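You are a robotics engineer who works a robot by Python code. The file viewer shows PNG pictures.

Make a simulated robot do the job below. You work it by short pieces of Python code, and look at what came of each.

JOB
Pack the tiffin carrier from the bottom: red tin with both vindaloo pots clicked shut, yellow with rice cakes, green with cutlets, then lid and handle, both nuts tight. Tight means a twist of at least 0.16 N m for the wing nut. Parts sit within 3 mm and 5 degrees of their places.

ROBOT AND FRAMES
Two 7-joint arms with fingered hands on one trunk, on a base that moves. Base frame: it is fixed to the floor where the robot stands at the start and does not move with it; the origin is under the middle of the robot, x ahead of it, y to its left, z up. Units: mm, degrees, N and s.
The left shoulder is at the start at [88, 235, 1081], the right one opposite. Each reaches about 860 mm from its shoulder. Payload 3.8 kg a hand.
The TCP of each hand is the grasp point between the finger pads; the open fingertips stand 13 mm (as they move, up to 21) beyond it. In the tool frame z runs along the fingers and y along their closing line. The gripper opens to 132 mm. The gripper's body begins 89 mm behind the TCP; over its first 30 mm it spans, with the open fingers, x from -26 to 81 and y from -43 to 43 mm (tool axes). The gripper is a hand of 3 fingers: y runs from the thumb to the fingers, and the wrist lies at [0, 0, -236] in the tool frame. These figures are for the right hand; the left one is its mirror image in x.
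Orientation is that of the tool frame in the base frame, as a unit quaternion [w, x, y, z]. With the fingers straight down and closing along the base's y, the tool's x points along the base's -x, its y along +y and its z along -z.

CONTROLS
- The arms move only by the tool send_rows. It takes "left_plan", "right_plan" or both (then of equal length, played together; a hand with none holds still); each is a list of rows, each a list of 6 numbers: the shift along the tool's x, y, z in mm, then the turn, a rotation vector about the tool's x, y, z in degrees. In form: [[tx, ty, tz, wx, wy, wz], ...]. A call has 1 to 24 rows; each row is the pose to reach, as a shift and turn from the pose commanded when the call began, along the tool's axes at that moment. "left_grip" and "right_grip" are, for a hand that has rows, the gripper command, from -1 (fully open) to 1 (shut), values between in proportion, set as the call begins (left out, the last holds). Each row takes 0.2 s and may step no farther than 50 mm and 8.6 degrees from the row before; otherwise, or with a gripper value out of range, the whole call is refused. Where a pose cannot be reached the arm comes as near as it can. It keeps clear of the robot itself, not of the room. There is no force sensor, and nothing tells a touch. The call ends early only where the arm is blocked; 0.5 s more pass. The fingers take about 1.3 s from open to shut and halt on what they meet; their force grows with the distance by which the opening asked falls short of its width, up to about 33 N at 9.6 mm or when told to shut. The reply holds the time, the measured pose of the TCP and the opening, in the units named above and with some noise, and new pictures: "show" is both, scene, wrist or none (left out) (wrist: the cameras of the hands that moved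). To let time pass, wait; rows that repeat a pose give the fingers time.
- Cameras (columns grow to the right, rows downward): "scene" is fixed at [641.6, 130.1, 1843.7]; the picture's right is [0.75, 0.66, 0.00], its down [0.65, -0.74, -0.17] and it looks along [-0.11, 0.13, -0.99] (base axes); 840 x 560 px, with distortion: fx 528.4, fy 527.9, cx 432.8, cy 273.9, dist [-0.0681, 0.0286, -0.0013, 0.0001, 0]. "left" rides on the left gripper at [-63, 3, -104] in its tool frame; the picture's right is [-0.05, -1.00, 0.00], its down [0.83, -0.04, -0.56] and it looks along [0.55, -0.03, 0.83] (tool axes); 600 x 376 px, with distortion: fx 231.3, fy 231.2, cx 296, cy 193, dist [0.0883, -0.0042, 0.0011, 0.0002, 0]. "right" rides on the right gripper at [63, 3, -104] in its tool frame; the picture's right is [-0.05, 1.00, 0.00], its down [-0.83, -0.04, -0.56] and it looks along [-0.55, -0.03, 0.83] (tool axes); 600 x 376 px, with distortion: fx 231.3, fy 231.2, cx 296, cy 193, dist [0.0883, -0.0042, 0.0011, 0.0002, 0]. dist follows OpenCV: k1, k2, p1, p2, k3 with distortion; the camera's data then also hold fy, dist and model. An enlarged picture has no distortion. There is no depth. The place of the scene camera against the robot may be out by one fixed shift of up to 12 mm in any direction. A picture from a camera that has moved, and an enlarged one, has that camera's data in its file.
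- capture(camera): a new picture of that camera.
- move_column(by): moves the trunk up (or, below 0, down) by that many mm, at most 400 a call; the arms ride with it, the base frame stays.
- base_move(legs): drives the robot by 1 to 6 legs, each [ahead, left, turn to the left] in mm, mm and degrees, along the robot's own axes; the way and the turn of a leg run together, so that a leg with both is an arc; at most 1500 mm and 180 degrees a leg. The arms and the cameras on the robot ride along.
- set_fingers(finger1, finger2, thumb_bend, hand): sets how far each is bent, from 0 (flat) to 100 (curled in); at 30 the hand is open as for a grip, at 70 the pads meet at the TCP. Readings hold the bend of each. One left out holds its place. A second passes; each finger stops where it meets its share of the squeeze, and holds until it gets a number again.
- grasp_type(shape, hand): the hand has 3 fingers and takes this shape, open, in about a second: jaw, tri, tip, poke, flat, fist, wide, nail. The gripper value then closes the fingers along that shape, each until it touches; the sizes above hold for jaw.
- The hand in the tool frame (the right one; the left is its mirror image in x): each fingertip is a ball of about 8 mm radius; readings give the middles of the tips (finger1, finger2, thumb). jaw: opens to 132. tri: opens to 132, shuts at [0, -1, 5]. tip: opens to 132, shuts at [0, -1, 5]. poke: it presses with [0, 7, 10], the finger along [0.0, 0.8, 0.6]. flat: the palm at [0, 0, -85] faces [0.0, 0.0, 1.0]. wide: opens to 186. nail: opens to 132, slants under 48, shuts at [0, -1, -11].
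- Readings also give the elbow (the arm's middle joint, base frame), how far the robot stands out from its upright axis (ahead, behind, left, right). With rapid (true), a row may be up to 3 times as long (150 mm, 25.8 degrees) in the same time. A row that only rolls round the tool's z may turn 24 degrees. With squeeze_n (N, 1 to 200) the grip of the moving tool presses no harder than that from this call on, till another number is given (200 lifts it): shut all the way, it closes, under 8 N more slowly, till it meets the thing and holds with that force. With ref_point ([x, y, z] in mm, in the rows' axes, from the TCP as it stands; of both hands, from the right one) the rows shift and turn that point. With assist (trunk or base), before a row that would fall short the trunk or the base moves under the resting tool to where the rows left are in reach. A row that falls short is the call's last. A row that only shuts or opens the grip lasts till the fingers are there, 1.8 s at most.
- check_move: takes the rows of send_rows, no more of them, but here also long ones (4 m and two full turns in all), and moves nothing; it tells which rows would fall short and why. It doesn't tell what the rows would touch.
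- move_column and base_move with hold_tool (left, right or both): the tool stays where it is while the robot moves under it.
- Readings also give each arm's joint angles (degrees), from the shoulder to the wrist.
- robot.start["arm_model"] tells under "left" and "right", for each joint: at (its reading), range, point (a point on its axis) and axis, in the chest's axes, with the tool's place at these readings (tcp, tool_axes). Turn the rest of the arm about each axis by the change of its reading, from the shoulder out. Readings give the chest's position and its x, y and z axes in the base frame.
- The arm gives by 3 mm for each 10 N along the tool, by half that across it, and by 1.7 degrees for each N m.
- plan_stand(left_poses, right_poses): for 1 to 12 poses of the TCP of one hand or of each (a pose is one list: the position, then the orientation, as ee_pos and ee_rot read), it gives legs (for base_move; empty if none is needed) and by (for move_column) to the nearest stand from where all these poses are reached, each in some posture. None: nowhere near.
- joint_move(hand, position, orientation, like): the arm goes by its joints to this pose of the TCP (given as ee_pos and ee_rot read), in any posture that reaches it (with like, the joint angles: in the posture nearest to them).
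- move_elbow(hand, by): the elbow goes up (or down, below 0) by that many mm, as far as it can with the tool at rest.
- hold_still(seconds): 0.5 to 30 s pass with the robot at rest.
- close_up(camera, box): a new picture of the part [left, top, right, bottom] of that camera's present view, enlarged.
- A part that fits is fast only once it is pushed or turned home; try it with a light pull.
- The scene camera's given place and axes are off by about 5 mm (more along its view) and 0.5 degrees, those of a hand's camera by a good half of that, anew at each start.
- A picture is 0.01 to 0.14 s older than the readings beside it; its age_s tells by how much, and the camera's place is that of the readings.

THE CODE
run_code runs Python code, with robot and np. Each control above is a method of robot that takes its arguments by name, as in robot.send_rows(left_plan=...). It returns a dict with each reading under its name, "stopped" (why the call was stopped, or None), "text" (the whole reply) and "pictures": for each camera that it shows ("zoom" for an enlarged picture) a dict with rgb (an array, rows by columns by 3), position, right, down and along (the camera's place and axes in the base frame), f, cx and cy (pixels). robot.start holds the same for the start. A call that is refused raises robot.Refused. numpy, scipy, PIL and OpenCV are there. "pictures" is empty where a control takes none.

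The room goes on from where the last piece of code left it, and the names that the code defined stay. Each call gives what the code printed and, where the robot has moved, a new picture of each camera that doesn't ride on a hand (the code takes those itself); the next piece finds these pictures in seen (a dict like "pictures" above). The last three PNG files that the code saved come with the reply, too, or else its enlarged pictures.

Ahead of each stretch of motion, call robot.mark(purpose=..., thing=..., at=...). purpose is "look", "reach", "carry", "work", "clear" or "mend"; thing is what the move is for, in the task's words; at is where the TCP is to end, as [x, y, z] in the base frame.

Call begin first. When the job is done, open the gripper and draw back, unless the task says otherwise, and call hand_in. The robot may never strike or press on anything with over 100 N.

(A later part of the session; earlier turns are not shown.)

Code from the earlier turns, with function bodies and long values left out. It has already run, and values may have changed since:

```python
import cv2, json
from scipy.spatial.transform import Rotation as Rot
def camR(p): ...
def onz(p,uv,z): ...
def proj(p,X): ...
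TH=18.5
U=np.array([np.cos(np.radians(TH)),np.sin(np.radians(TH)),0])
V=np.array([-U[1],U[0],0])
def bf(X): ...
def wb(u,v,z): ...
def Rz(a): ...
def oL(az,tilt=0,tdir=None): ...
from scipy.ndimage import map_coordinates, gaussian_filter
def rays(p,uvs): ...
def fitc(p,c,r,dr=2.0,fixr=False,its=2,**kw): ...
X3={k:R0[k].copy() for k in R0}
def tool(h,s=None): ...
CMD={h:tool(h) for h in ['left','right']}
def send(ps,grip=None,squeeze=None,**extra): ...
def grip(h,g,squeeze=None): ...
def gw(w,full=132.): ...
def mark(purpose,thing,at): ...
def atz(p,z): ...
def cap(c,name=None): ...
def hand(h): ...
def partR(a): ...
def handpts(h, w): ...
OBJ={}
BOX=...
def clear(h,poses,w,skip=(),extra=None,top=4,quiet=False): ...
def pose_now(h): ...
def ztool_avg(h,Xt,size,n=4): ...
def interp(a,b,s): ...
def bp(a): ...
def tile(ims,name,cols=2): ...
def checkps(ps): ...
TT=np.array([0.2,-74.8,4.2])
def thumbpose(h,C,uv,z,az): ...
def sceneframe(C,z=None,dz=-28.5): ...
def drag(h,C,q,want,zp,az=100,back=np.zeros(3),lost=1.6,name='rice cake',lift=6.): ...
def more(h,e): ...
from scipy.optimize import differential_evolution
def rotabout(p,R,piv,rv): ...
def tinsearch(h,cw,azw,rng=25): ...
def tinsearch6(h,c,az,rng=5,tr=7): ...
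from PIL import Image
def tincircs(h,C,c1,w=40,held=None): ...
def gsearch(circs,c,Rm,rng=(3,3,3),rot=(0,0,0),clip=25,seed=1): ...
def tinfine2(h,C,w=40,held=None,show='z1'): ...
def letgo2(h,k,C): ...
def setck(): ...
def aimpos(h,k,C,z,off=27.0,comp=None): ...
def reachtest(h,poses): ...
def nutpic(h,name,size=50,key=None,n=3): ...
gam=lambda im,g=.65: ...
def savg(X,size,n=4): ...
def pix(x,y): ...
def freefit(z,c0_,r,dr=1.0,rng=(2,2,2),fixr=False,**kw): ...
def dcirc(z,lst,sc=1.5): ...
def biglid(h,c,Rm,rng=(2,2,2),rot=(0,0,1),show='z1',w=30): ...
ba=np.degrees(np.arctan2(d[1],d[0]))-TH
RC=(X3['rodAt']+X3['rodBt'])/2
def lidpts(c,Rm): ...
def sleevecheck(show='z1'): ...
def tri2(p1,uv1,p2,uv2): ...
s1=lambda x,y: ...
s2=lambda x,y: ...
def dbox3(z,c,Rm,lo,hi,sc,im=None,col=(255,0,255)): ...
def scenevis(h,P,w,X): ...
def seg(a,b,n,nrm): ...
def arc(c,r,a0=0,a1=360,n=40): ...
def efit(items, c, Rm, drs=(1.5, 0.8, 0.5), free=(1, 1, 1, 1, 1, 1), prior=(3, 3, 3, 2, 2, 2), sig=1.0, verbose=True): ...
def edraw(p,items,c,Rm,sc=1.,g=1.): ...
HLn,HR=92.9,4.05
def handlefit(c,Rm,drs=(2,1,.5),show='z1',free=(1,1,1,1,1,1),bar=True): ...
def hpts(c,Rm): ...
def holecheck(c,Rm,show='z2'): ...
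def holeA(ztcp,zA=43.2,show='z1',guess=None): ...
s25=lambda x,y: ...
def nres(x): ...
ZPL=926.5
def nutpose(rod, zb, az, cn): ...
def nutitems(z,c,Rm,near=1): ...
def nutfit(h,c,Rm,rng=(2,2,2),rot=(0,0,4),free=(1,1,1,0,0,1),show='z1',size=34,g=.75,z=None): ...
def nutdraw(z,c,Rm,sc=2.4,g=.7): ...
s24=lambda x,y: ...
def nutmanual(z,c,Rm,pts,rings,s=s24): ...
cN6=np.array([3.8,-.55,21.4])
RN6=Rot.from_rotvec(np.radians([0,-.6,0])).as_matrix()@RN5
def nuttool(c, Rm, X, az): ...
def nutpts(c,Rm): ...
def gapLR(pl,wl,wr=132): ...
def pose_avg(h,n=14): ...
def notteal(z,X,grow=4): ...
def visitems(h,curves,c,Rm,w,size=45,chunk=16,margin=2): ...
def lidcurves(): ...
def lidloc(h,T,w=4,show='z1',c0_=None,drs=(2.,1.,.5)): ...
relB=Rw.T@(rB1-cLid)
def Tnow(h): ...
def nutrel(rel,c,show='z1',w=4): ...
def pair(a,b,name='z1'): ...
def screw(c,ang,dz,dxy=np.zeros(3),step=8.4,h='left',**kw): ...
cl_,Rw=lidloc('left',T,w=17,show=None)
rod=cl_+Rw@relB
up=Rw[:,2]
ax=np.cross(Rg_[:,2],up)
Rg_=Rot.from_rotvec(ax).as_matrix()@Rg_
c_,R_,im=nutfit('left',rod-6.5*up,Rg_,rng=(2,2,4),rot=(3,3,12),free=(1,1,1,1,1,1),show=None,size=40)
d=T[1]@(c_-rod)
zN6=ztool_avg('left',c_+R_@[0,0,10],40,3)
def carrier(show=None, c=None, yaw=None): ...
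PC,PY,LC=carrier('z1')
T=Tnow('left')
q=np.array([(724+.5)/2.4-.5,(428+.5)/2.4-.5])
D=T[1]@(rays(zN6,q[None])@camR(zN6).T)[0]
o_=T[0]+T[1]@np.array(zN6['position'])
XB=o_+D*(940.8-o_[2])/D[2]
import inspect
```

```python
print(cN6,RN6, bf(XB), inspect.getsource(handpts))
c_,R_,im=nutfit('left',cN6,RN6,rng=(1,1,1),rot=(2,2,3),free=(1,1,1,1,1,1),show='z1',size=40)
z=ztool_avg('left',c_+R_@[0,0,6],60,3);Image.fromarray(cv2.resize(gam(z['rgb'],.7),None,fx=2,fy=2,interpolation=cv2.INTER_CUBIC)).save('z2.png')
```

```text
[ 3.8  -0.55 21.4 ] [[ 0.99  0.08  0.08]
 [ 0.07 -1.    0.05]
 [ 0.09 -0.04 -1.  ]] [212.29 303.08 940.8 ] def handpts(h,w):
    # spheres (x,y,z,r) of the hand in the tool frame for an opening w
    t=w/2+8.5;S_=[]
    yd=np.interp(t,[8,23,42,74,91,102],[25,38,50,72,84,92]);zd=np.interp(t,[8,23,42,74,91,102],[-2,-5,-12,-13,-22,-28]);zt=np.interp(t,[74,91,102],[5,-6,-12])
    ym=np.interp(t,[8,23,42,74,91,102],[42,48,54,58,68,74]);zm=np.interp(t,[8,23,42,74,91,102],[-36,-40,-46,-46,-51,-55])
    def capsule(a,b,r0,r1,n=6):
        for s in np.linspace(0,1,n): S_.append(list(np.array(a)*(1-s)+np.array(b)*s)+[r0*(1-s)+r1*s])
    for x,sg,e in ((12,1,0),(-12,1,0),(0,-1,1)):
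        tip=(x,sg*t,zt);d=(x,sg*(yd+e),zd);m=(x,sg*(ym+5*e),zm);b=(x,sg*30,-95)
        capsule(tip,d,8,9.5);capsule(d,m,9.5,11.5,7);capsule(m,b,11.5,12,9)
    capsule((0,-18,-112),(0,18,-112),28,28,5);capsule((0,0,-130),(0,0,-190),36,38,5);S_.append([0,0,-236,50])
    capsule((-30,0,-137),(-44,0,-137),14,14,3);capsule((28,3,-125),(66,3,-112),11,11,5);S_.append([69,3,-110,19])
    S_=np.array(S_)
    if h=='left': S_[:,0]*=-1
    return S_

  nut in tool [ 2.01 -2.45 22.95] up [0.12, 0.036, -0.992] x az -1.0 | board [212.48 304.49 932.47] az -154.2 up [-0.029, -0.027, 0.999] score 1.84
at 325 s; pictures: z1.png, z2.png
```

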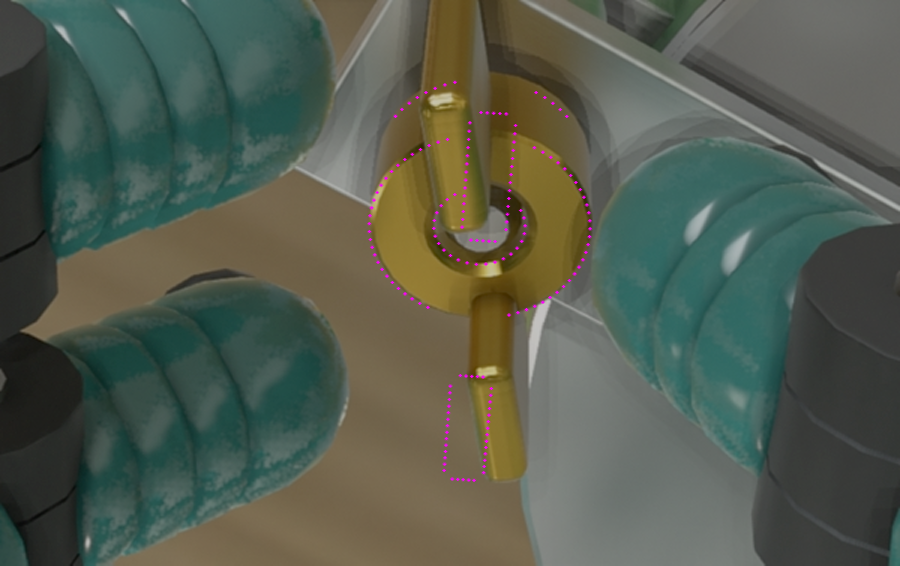

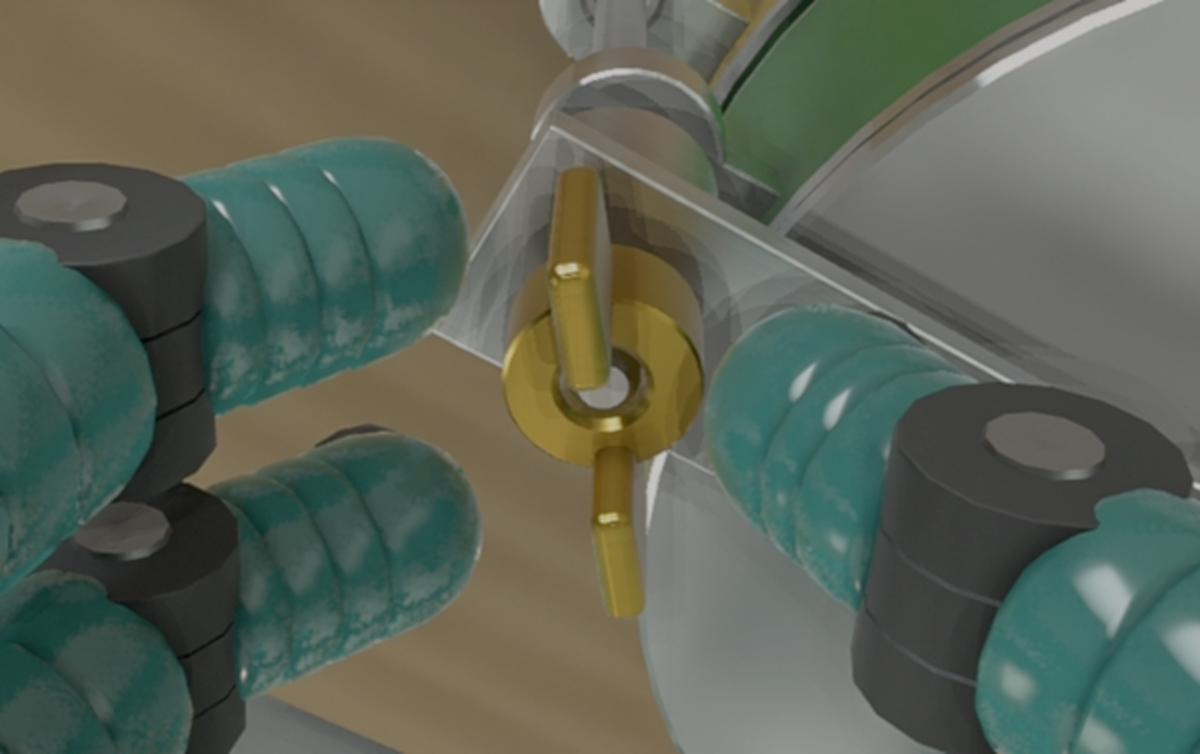

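```python
def nutat(h,X,az,T=None):
    T=T or pose_now(h);return T[1].T@(np.array(X)-T[0]),T[1].T@Rz(TH+az)
c_,R_=nutat('left',atz(XB,932.8),38)
c_,R_,im=nutfit('left',c_,R_,rng=(2.5,2.5,1),rot=(0,0,6),free=(1,1,1,0,0,1),show='z1',size=46)
print(Tnow('left')[0]-CMD['left'][0],pose_now('left')[0]-CMD['left'][0]); print(carrier('z2'))
```

```text
nut in tool [ 1.44 -2.75 22.19] up [0.083, 0.048, -0.995] x az 167.3 | board [213.18 304.45 933.17] az 37.6 up [0.0, -0.0, 1.0] score 2.61
[ 0.33 -0.63  1.02] [0. 0. 0.]
  plate [211.91 222.98] yaw 89.19 lid [211.63 221.38] 99
(array([677.88, 191.26, 926.5 ]), np.float64(89.18931119869023), array([678.12, 189.65, 909.7 ]))
at 325 s; pictures: z1.png, z2.png
```

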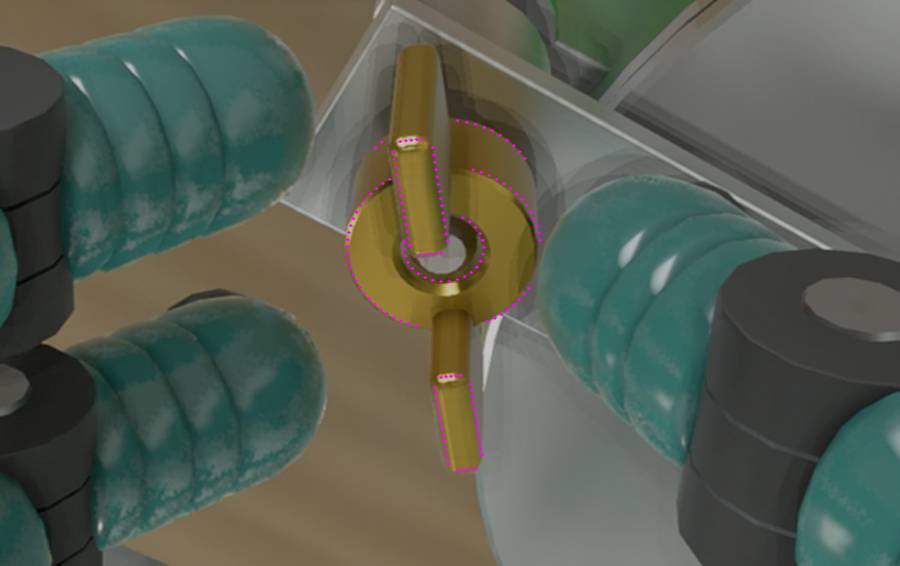

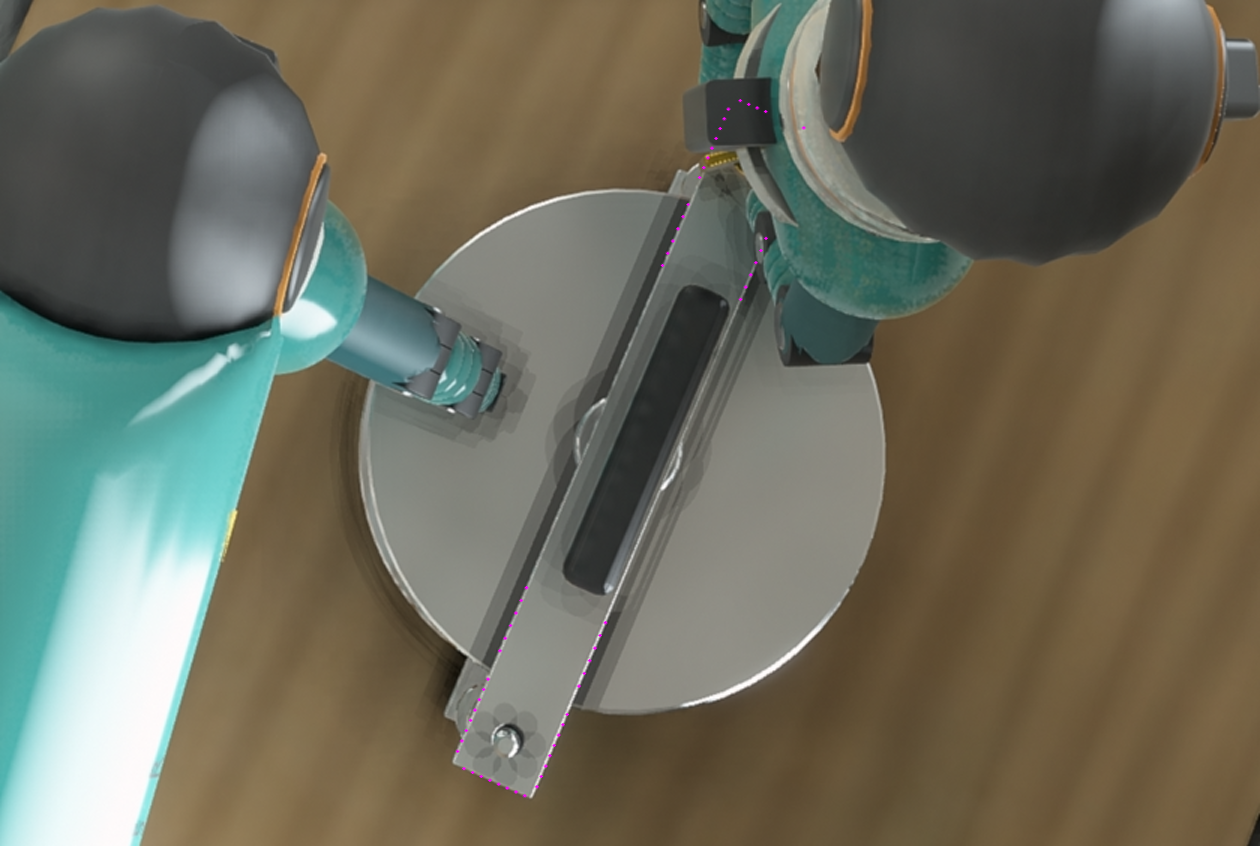

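```python
print(OBJ['post1'],OBJ['post2'],OBJ['rodAt'],OBJ['rodBt'],OBJ['lid'],BOX['bar'],BOX['plate'],bf(RC))
XB=wb(213.0,303.9,940.8);XA=wb(210.6,139.8,940.8)
def setcar(pc,yaw):
    u,v=bf(pc)[:2];d=np.array([np.cos(np.radians(yaw)),np.sin(np.radians(yaw))])
    for k,s in(('post1',None),('post2',None)):
        o=list(OBJ[k]);vv=bf(o[0])[1];s=1 if vv>v else -1;o[0]=wb(u+s*d[0]*POSTD,v+s*d[1]*POSTD,o[0][2] if len(o[0])>2 else 0);OBJ[k]=tuple(o)
    for k in('bar','plate'):
        lo,hi=[np.array(x,float) for x in BOX[k]];h=(hi-lo)/2;BOX[k]=(np.r_[u-h[0],v-h[1],lo[2]],np.r_[u+h[0],v+h[1],hi[2]])
POSTD=np.linalg.norm(np.array(OBJ['post1'][0])[:2]-np.array(OBJ['post2'][0])[:2])/2;print(POSTD)
setcar(PC,89.2)
OBJ['rodBt']=(XB,)+tuple(OBJ['rodBt'][1:]);OBJ['rodAt']=(XA,)+tuple(OBJ['rodAt'][1:])
print(BOX['bar'],BOX['plate'])
clear('left',[CMD['left']],16.5,top=6)
def pin(X,phi,z,az,rho=16.3): return thumbpose('left',X,(rho*np.cos(np.radians(phi)),rho*np.sin(np.radians(phi))),z,az)
for phi in range(0,360,45): p=pin(XB,phi,946,25);print(phi,[(k,round(float(v),1)) for k,v in clear('left',[p],132,quiet=True)[:4]],gapLR([p],132))
```

```text
(array([666.57, 219.89, 940.8 ]), 2.8, 926.5, 962.5, None) (array([686.87, 159.2 , 940.8 ]), 2.8, 926.5, 962.5, None) (array([702.59, 111.63, 940.8 ]), 3.1, 757, 940.8, None) (array([650.86, 267.45, 940.8 ]), 3.1, 757, 940.8, None) (array([676.72, 189.54, 910.  ]), 68, 906, 910.2, None) ((np.float64(203.26354747442102), np.float64(181.72209244078238), 961.5), (np.float64(217.26354747442102), np.float64(261.7220924407824), 971.5)) ((np.float64(199.26354747442102), np.float64(128.72209244078238), 923.5), (np.float64(221.26354747442102), np.float64(314.7220924407824), 926.5)) [210.26 221.72 940.8 ]
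32.000000000000014
(array([204.91, 182.98, 961.5 ]), array([218.91, 262.98, 971.5 ])) (array([200.91, 129.98, 923.5 ]), array([222.91, 315.98, 926.5 ]))
  clear left [('rodBt', 6.5), ('bar', 6.7), ('post1', 14.7), ('plate', 15.0), ('lidE2', 19.8), ('lid', 31.4)]
0 [('rodBt', 6.1), ('plate', 12.1), ('lidE2', 16.9), ('lid', 31.1)] [85]
45 [('rodBt', 6.3), ('plate', 11.1), ('lidE2', 16.7), ('lid', 36.5)] [91]
90 [('rodBt', 6.4), ('plate', 11.6), ('lidE2', 16.2), ('lid', 38.9)] [90]
135 [('rodBt', 6.2), ('plate', 11.0), ('lidE2', 15.7), ('lid', 36.1)] [81]
180 [('rodBt', 6.0), ('plate', 11.5), ('lidE2', 15.4), ('lid', 30.6)] [69]
225 [('rodBt', 5.7), ('plate', 11.0), ('lidE2', 15.5), ('bar', 21.5)] [60]
270 [('rodBt', 5.7), ('plate', 11.0), ('lidE2', 15.9), ('bar', 16.5)] [62]
315 [('rodBt', 5.8), ('plate', 11.1), ('lidE2', 16.5), ('bar', 21.7)] [73]
at 325 s; pictures: none, as the robot has not moved
```

```python
p0,R0=CMD['left'];Rl=oL(25);yv=Rl[:,1]
pend=pin(XB,292,947,25,17.5)
a=(p0+[0,0,13]+9*yv,Rl)
L1=[(p0+[0,0,5]+1*yv,interp((p0,R0),a,.35)[1]),(p0+[0,0,10]+4*yv,interp((p0,R0),a,.7)[1]),a]
pr,Rr_=CMD['right'];R1=[(pr-[0,0,d],Rr_) for d in (2,3.8,5)]
top=atz(pend[0],a[0][2]);L2=[]
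for s,dz in((.2,1),(.42,1),(.63,1),(.81,0),(.93,-2),(1,-6),(1,-11)): L2.append((a[0]+(top-a[0])*s+[0,0,dz],Rl))
L2.append(pin(XB,288,948.5,25,17.2))
phis=[278,265,252,239,225,211,197,183,170,160,153]
L2+=[pin(XB,f,947-1.5*max(0,(253-f)/100),25,16.5) for f in phis]
print([bf(p).round(1).tolist() for p,R in L1+L2[:9]])
ws=[16.5]*3+[min(132,16.5+22*(i+1.5)) for i in range(len(L2))]
print([round(clear('left',[p],w,quiet=True)[0][1],1) for p,w in zip(L1+L2,ws)])
mark('work','first wing nut: run it down while the right thumb steadies the lid',L2[-1][0])
if checkps({'left':L1+L2}):
    send({'left':L1,'right':R1})
    send({'left':L2},{'left':gw(132,186)},200)
    hand('left');hand('right');cap('left','l');carrier('z2')
```

```text
[[215.0, 308.3, 960.3], [213.8, 311.0, 965.3], [211.6, 315.5, 968.3], [206.9, 323.5, 969.3], [201.8, 332.3, 969.3], [196.8, 340.7, 969.3], [192.6, 347.9, 968.3], [189.8, 352.7, 966.3], [188.1, 355.6, 962.3], [188.1, 355.6, 957.3], [186.9, 355.4, 952.7], [183.9, 355.4, 951.2]]
[np.float64(6.7), np.float64(8.7), np.float64(12.2), np.float64(12.2), np.float64(14.9), np.float64(16.0), np.float64(15.5), np.float64(14.1), np.float64(13.9), np.float64(10.4), np.float64(7.6), np.float64(6.3), np.float64(6.2), np.float64(6.2), np.float64(6.2), np.float64(6.1), np.float64(6.1), np.float64(6.1), np.float64(6.1), np.float64(6.1), np.float64(6.2), np.float64(6.2)]
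22 rows; every row is in reach
left at [213.2 314.6 967.6] err [ 1.73 -0.43 -0.67] [-0.15  0.06  0.29] w 16.3 q [120.2, 52.7, -67.0, 97.4, -77.8, 100.0, 10.6]
right at [ 90.3 221.1 922.7] err [-0.12 -0.67  1.77] [ 0.37 -0.31  0.08] w 131.8 q [121.2, 47.7, -70.5, 119.5, 102.4, -91.5, -82.7]
left at [166.1 377.1 949.7] err [-0.08 -2.28  0.  ] [-0.04  0.11 -0.43] w 131.6 q [114.7, 65.6, -64.1, 114.4, -75.8, 98.0, 13.2]
left clock 330.4 w 131.6 bend [30.0, 30.0, 30.0] [[-11.8, 73.6, 5.5], [12.0, 74.1, 5.0], [-0.2, -73.8, 5.0]]
right clock 330.4 w 131.2 bend [30.0, 30.0, 31.0] [[11.3, 73.0, 5.0], [-12.1, 73.6, 5.3], [-0.1, -74.7, 3.8]]
  plate [211.96 224.02] yaw 89.69 lid [211.42 222.81] 117
at 330 s; pictures: scene, l.png, z2.png
```

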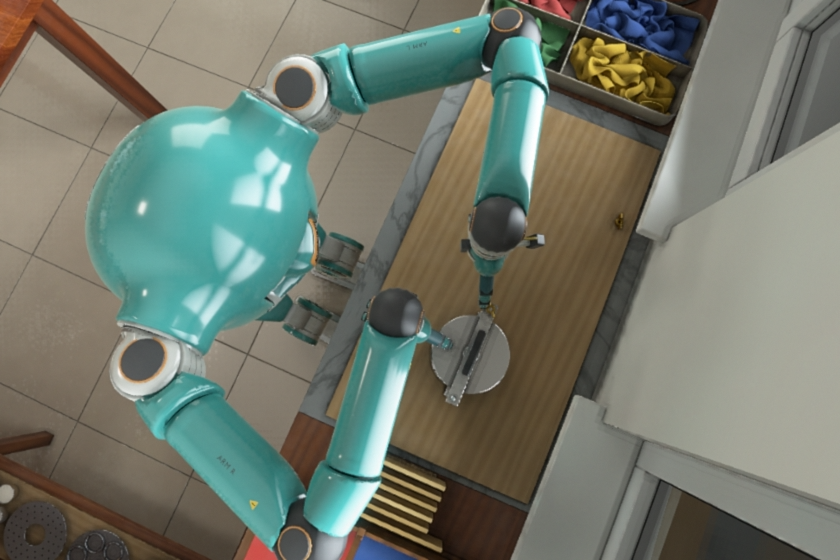

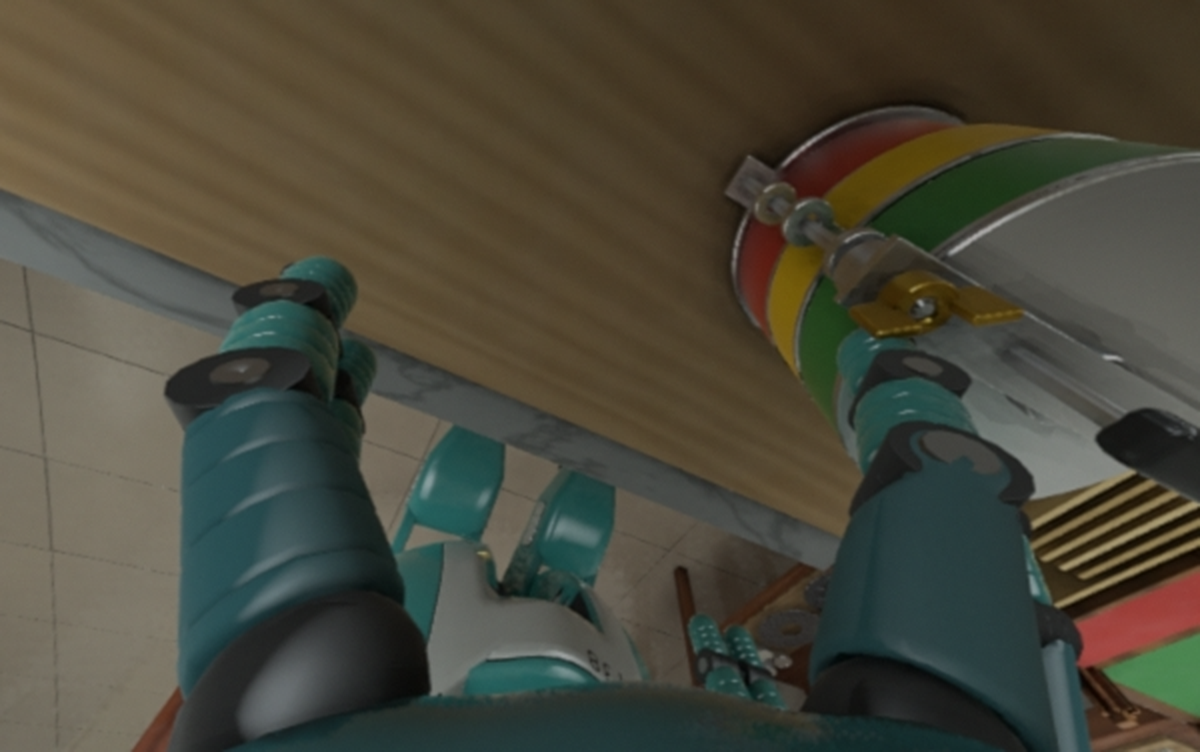

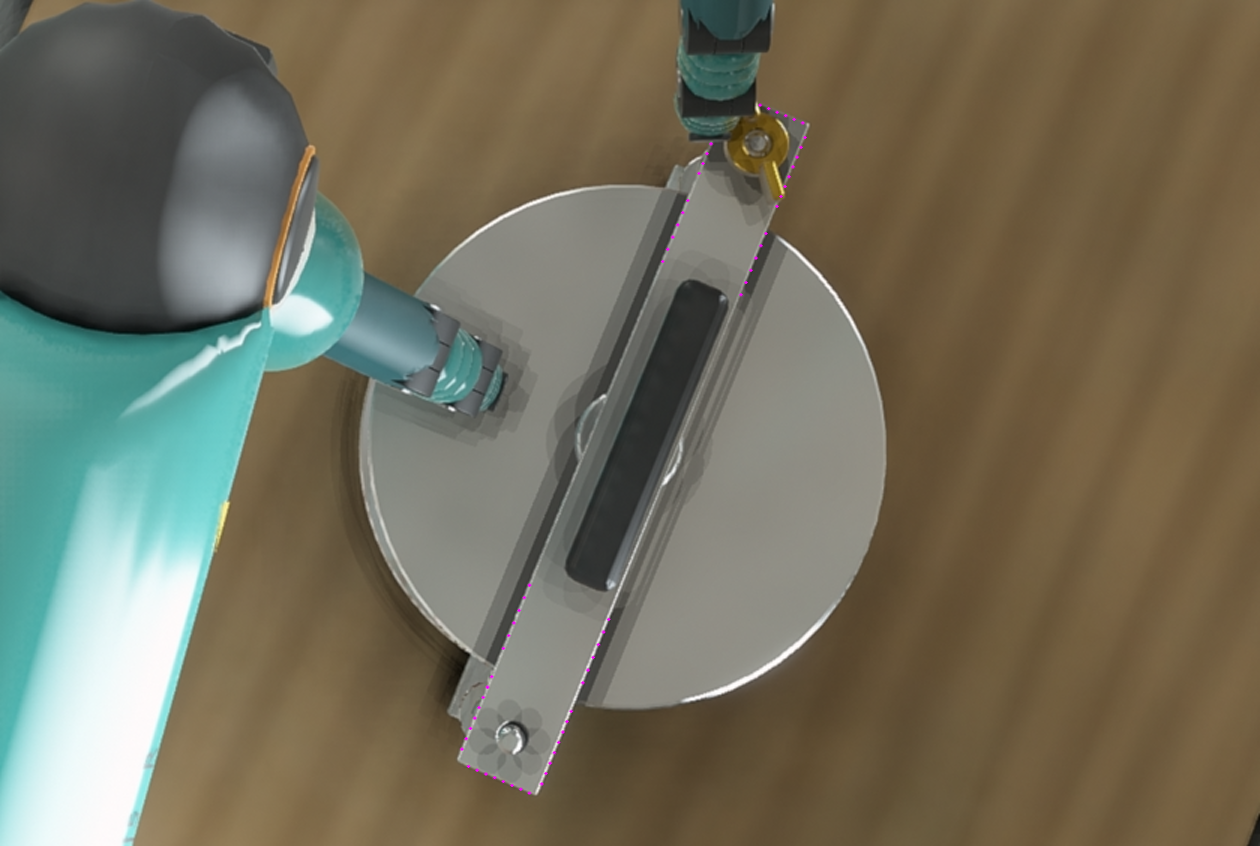

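```python
T=Tnow('left');print(T[0]-CMD['left'][0])
c_,R_=nutat('left',wb(212.5,304.8,931.5),128,T)
c_,R_,im=nutfit('left',c_,R_,rng=(3,3,3),rot=(0,0,14),free=(1,1,1,0,0,1),show='z1',size=40)
print('nut by Tnow',bf(T[0]+T[1]@c_))
z=ztool_avg('left',c_+R_@[0,0,6],36,4);Image.fromarray(cv2.resize(gam(z['rgb'],.7),None,fx=2,fy=2,interpolation=cv2.INTER_CUBIC)).save('z2.png')
zs=savg(atz(XB,935),70,4);Image.fromarray(cv2.resize(gam(zs['rgb'],.8),None,fx=1.5,fy=1.5,interpolation=cv2.INTER_CUBIC)).save('z3.png')
```

```text
[-0.5  -2.44  0.9 ]
  nut in tool [-13.62 -82.51  16.39] up [0.003, 0.0, -1.0] x az 76.2 | board [214.08 310.24 933.31] az 128.8 up [-0.002, -0.001, 1.0] score 2.54
nut by Tnow [212.32 307.75 934.16]
at 330 s; pictures: z1.png, z2.png, z3.png
```

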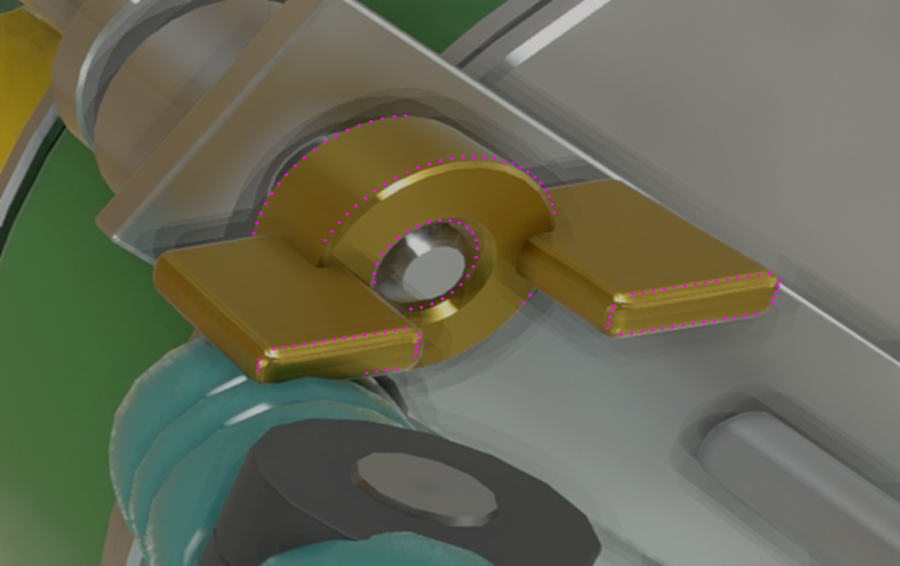

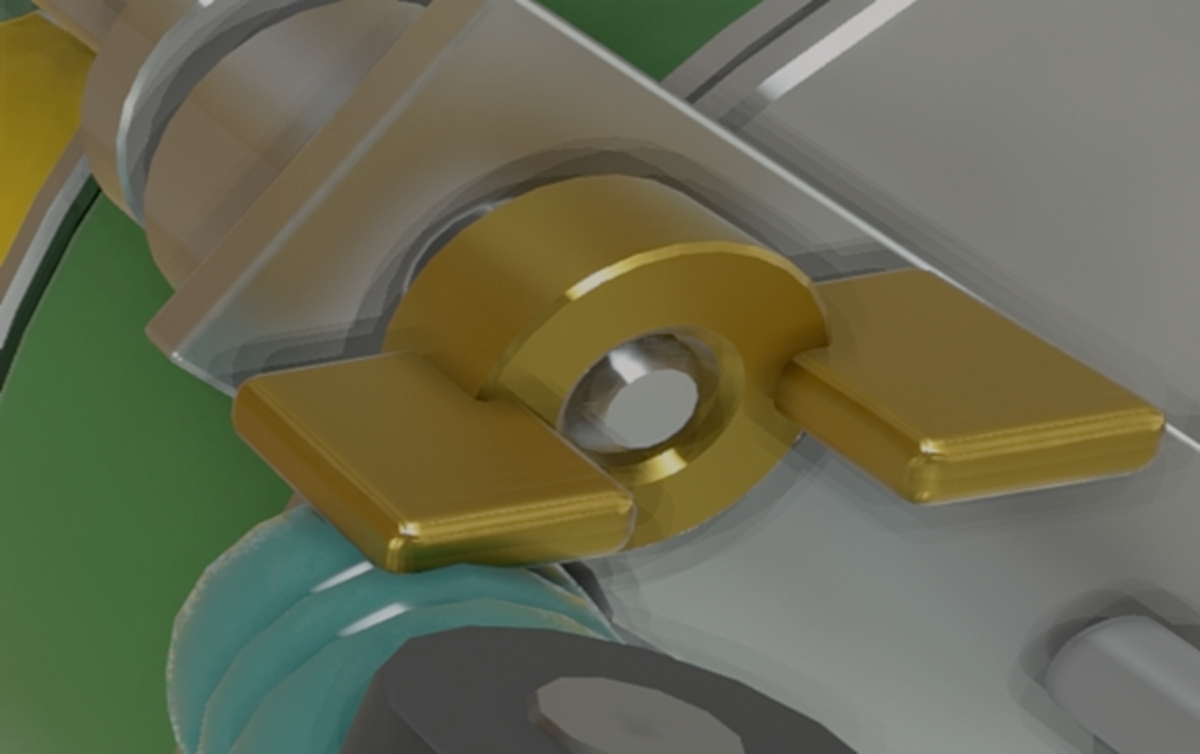

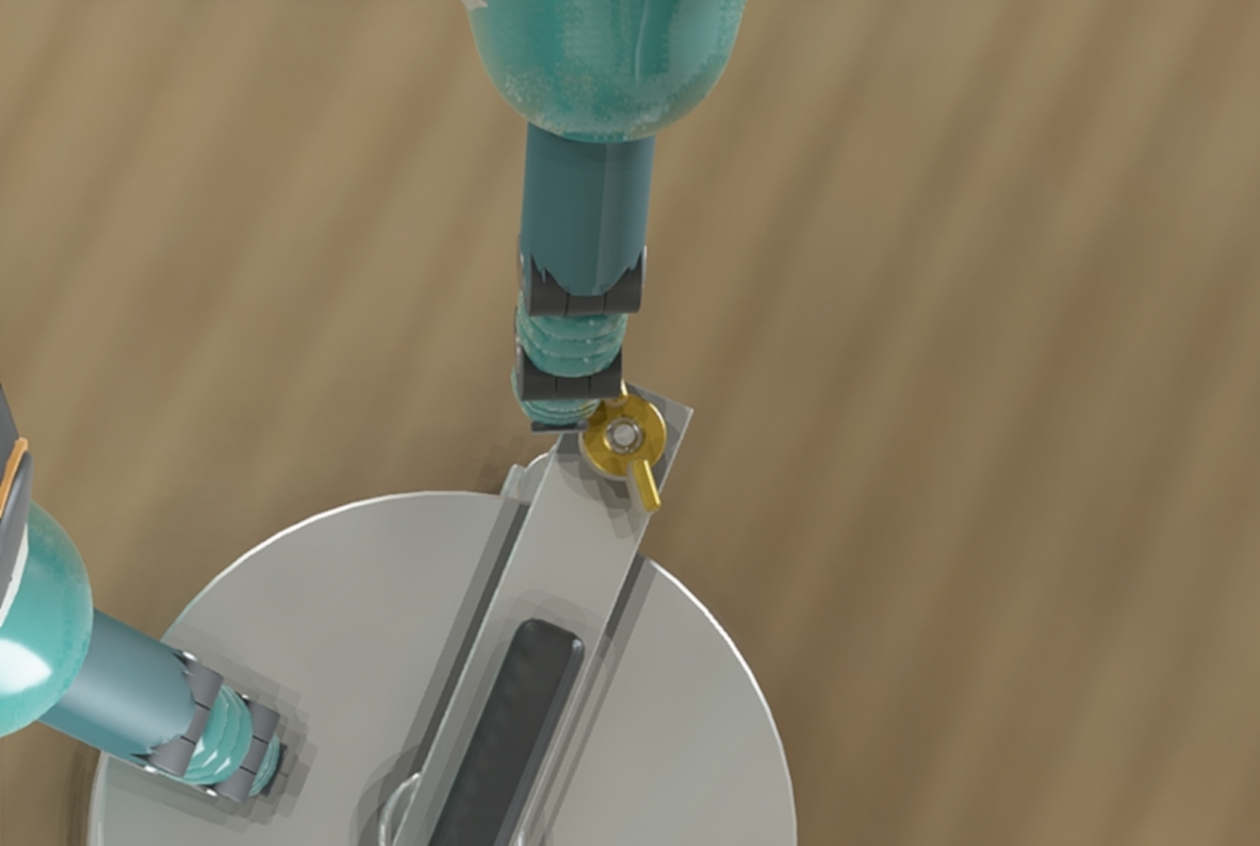

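```python
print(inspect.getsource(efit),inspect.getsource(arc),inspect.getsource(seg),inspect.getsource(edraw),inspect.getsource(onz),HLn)
def nutscene(X,az,show='z3',rot=14):
    z=savg(X+[0,0,8],70,4);G=np.sqrt(np.minimum(np.sqrt(sum((q**2).sum(2) for q in np.gradient(gaussian_filter(z['rgb'].astype(float),(1.5,1.5,0)),axis=(0,1)))),10))
    rgb=gaussian_filter(z['rgb'].astype(float),(1,1,0));gold=np.clip((rgb[...,0]+rgb[...,1]-2*rgb[...,2])/(rgb.sum(2)+1)-.42,-.1,.15)
    Rm=Rz(TH+az);it=nutitems(z,X,Rm);P=np.vstack([q[1] for q in it])
    Q=np.array([[6*np.cos(a),6*np.sin(a),8] for a in np.arange(0,6.28,.3)]+[[s*r,0,17.5] for s in(1,-1) for r in np.arange(8,15.1,.7)])
    def f(x):
        cc=X+[x[0],x[1],0];RR=Rz(TH+az+x[2]);uv=proj(z,cc+P@RR.T);w=proj(z,cc+Q@RR.T);return -map_coordinates(G,[uv[:,1],uv[:,0]],order=1).mean()-6*map_coordinates(gold,[w[:,1],w[:,0]],order=1).mean()
    s=differential_evolution(f,[(-4,4),(-4,4),(-rot,rot)],seed=2,popsize=25,maxiter=150,tol=1e-5,polish=False);X=X+[s.x[0],s.x[1],0];az=az+s.x[2];Rm=Rz(TH+az)
    it=nutitems(z,X,Rm);X,Rm=efit(it,X,Rm,(.7,.5),free=(1,1,0,0,0,1),verbose=False);az=np.degrees(np.arctan2(Rm[1,0],Rm[0,0]))-TH
    im=edraw(z,it,X,Rm,1);uv=proj(z,X+[0,0,8])[0].astype(int);im=im[max(0,uv[1]-90):uv[1]+90,max(0,uv[0]-90):uv[0]+90]
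    if show: Image.fromarray(cv2.resize(im,None,fx=4,fy=4,interpolation=cv2.INTER_CUBIC)).save(show+'.png')
    print('  scene nut',bf(X),'az',round(az,1));return X,az
Xs,azs=nutscene(wb(212.5,304.8,932.5),128)
pc,py,lc=carrier()
```

```text
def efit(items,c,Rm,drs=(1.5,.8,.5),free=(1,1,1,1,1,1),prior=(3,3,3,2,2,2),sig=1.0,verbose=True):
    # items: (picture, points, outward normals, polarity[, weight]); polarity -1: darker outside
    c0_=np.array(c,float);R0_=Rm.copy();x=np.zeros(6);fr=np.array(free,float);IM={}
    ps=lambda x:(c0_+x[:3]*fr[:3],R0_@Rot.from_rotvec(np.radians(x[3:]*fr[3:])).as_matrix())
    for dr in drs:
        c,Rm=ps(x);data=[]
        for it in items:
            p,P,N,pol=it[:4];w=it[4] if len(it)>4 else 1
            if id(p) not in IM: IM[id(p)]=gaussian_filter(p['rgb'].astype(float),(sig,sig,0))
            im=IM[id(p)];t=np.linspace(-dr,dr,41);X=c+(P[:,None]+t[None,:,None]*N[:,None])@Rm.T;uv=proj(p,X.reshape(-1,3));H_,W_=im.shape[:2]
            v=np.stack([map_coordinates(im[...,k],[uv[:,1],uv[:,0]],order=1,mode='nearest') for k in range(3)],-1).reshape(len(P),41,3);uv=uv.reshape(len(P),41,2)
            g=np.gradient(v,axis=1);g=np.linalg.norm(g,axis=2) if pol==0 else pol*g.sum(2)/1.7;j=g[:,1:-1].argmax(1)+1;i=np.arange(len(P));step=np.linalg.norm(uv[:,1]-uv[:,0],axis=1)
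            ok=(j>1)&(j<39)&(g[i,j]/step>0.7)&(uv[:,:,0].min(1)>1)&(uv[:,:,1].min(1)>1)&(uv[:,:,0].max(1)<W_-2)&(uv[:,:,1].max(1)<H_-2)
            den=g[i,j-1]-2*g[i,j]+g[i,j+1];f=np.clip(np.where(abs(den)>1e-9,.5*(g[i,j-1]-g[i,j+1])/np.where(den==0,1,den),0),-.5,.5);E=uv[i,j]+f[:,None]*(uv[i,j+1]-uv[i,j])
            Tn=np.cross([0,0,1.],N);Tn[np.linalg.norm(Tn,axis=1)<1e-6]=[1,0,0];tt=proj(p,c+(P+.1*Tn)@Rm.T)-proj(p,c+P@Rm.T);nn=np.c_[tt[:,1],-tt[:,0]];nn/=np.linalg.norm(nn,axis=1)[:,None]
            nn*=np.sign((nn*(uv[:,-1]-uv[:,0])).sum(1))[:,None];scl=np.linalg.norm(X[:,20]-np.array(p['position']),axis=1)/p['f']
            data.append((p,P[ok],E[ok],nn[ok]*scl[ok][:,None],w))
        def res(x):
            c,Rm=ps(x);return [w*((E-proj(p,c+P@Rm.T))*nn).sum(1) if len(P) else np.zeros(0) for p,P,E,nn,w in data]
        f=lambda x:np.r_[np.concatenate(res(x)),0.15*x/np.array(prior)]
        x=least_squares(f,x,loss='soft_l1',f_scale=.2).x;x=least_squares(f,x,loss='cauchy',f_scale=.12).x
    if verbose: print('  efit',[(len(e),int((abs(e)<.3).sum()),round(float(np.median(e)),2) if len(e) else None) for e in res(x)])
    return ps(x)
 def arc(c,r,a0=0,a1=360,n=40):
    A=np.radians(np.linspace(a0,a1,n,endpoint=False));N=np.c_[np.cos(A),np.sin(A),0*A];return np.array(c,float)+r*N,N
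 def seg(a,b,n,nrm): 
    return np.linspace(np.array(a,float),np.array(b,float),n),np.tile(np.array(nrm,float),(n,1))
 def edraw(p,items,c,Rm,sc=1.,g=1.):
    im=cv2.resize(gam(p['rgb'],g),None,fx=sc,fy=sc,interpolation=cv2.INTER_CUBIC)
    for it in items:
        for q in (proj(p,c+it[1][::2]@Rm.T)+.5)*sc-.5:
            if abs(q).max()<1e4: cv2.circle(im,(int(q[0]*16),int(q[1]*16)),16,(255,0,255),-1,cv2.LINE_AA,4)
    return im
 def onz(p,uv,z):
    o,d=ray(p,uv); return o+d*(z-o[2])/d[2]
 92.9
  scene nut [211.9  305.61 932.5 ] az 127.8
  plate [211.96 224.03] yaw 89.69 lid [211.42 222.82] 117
at 330 s; pictures: z3.png
```

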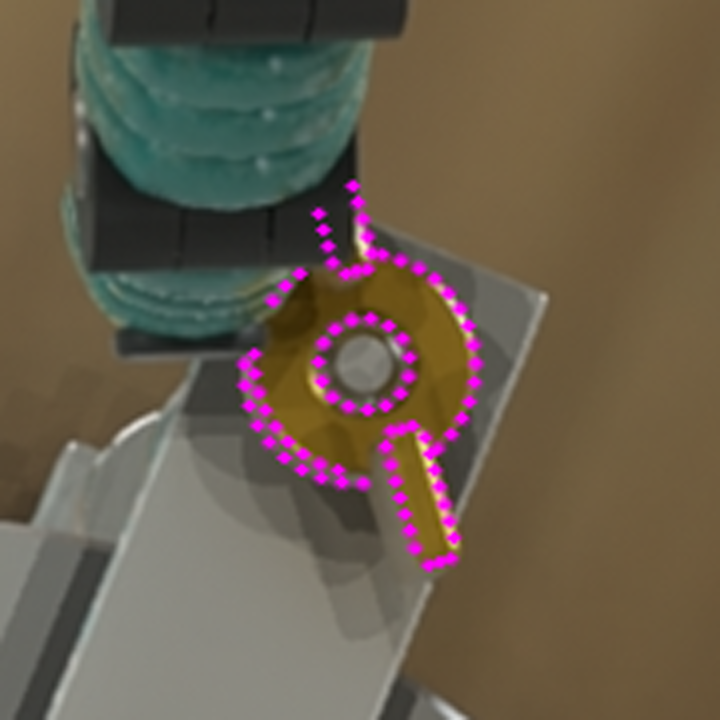

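```python
def nutgap(h,Xs,azs,pc,py,show='z1',size=44,sides=None):
    # gap between nut and plate: plate's end in the hand camera, nut's place from the scene camera
    T=Tnow(h);s=1 if (Xs-pc)@V>0 else -1;c,Rw=nutat(h,atz(pc,ZPL),py,T);cn,Rn=nutat(h,Xs,azs,T);z=ztool_avg(h,cn+Rn@[0,0,5],size,4);o_=Rw.T@(np.array(z['position'])-c)
    rgb=gaussian_filter(z['rgb'].astype(float),(1,1,0));bad=gaussian_filter((((rgb[...,1]>rgb[...,0]+3)&(rgb[...,2]>rgb[...,0]-3))|((rgb[...,0]+rgb[...,1]-2*rgb[...,2])/(rgb.sum(2)+1)>.5))*1.,4)>.05
    cand=[seg((s*HLn,-10,0),(s*HLn,10,0),24,(s,0,0))]+[seg((s*64,sy*11,0),(s*92,sy*11,0),40,(0,sy,0)) for sy in (1,-1)]
    G=np.sqrt(np.minimum(np.sqrt(sum((q**2).sum(2) for q in np.gradient(gaussian_filter(z['rgb'].astype(float),(1.5,1.5,0)),axis=(0,1)))),8))*(~bad)
    P=np.vstack([q[0] for q in cand]);P2=np.vstack([q[0]-[0,0,3] for q in cand if q[1][0]@(o_-q[0][0])>0] or [np.zeros((0,3))]);P=np.vstack([P,P2])
    def f(x): uv=proj(z,c+(P+[x[0],x[1],0])@Rw.T);return -map_coordinates(G,[uv[:,1],uv[:,0]],order=1).mean()
    g=[(f((a,b)),a,b) for a in np.arange(-3,3.01,.1) for b in np.arange(-3,3.01,.1)];_,a,b=min(g);c1=c+Rw@[a,b,0];sh=c1-c
    it=[(z,*q,0) for q in cand];im0=edraw(z,it,c1,Rw,1.5,.75)
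    c2,R2,im=nutfit(h,cn+sh,Rn,rng=(2,2,2.5),rot=(0,0,4),show=None,z=z);o=np.array(z['position']);m=c2+R2@[0,0,10];d=m-o;up=Rn[:,2];X0=cn+sh
    A=np.c_[d,-up];t=np.linalg.lstsq(A,X0-o,rcond=None)[0];res=o+d*t[0]-X0-up*t[1];zb=Xs[2]+t[1]-10*t[0]
    print('  plate shift (board)',(Rz(-TH)@T[1]@sh).round(2),'scale',round(t[0],3),'miss',round(np.linalg.norm(res),2),'nut base z',round(zb,2),'gap',round(zb-ZPL,2))
    if show: tile([im0,im],show,2)
    return zb
zb=nutgap('left',Xs,azs,pc,py)
```

```text
nut in tool [-13.6  -82.61  16.54] up [0.003, 0.0, -1.0] x az 76.0 | board [214.1  310.14 933.16] az 129.0 up [-0.002, -0.001, 1.0] score 2.55
  plate shift (board) [-0.6  0.7  0. ] scale 1.014 miss 0.95 nut base z 932.29 gap 5.79
at 330 s; pictures: z1.png
```

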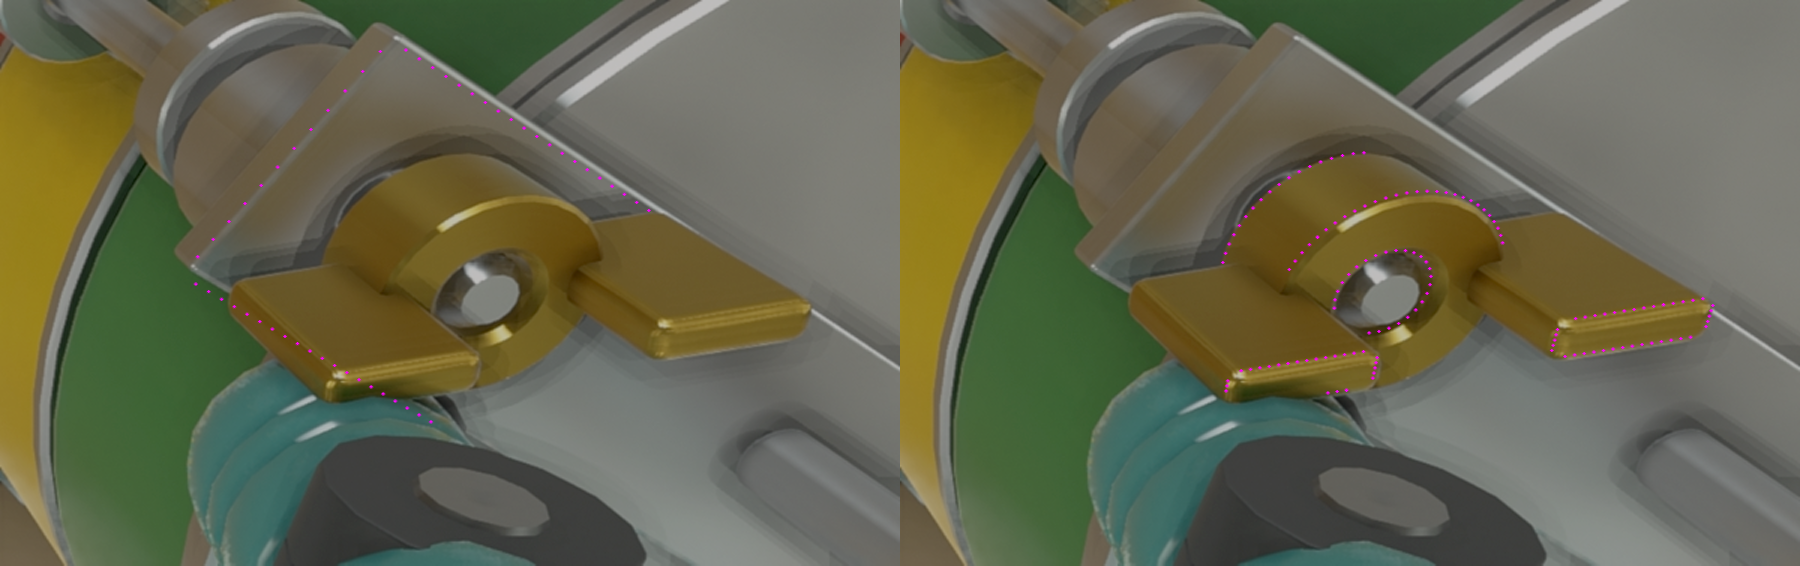

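```python
ZN={};ZN[0]=ztool_avg('left',c_+R_@[0,0,6],30,4);cprev,Rprev=c_.copy(),R_.copy()
XB=wb(212.2,305.3,940.8);PHI=153.
def spin(X,deg,z0,z1,az=25,rho=17.2,step=20,phi=None):
    global PHI
    f0=PHI if phi is None else phi;n=int(np.ceil(deg/step));rows=[pin(X,f0-deg*i/n,z0+(z1-z0)*i/n,az,rho) for i in range(1,n+1)];PHI=(f0-deg)%360;return rows
rows=spin(XB,360,946,944.7)
mark('work','first wing nut: spin it down with the thumb',rows[-1][0])
send({'left':rows});hand('left');hand('right')
Xs,azs=nutscene(wb(212,305.3,931),125,show='z3');pc,py,lc=carrier()
ZN[1]=ztool_avg('left',cprev+Rprev@[0,0,6],30,4)
tile([cv2.resize(gam(ZN[k]['rgb'],.7),None,fx=1.5,fy=1.5,interpolation=cv2.INTER_CUBIC) for k in (0,1)],'z2',2)
```

```text
left at [165.8 380.5 950.4] err [ 0.52 -0.35  1.5 ] [ 0.17  0.19 -0.17] w 131.3 q [115.4, 66.4, -64.5, 114.8, -75.4, 97.9, 13.2]
left clock 334.5 w 131.3 bend [30.0, 30.0, 30.0] [[-11.8, 73.6, 5.5], [12.0, 74.1, 5.0], [-0.3, -73.5, 5.6]]
right clock 334.5 w 130.6 bend [30.0, 30.0, 31.0] [[11.3, 73.0, 5.0], [-12.1, 73.6, 5.3], [-0.1, -74.7, 3.8]]
  scene nut [213.81 305.38 931.  ] az 126.4
  plate [211.47 223.69] yaw 89.48 lid [211.68 222.46] 120
at 334 s; pictures: scene, z3.png, z2.png
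```

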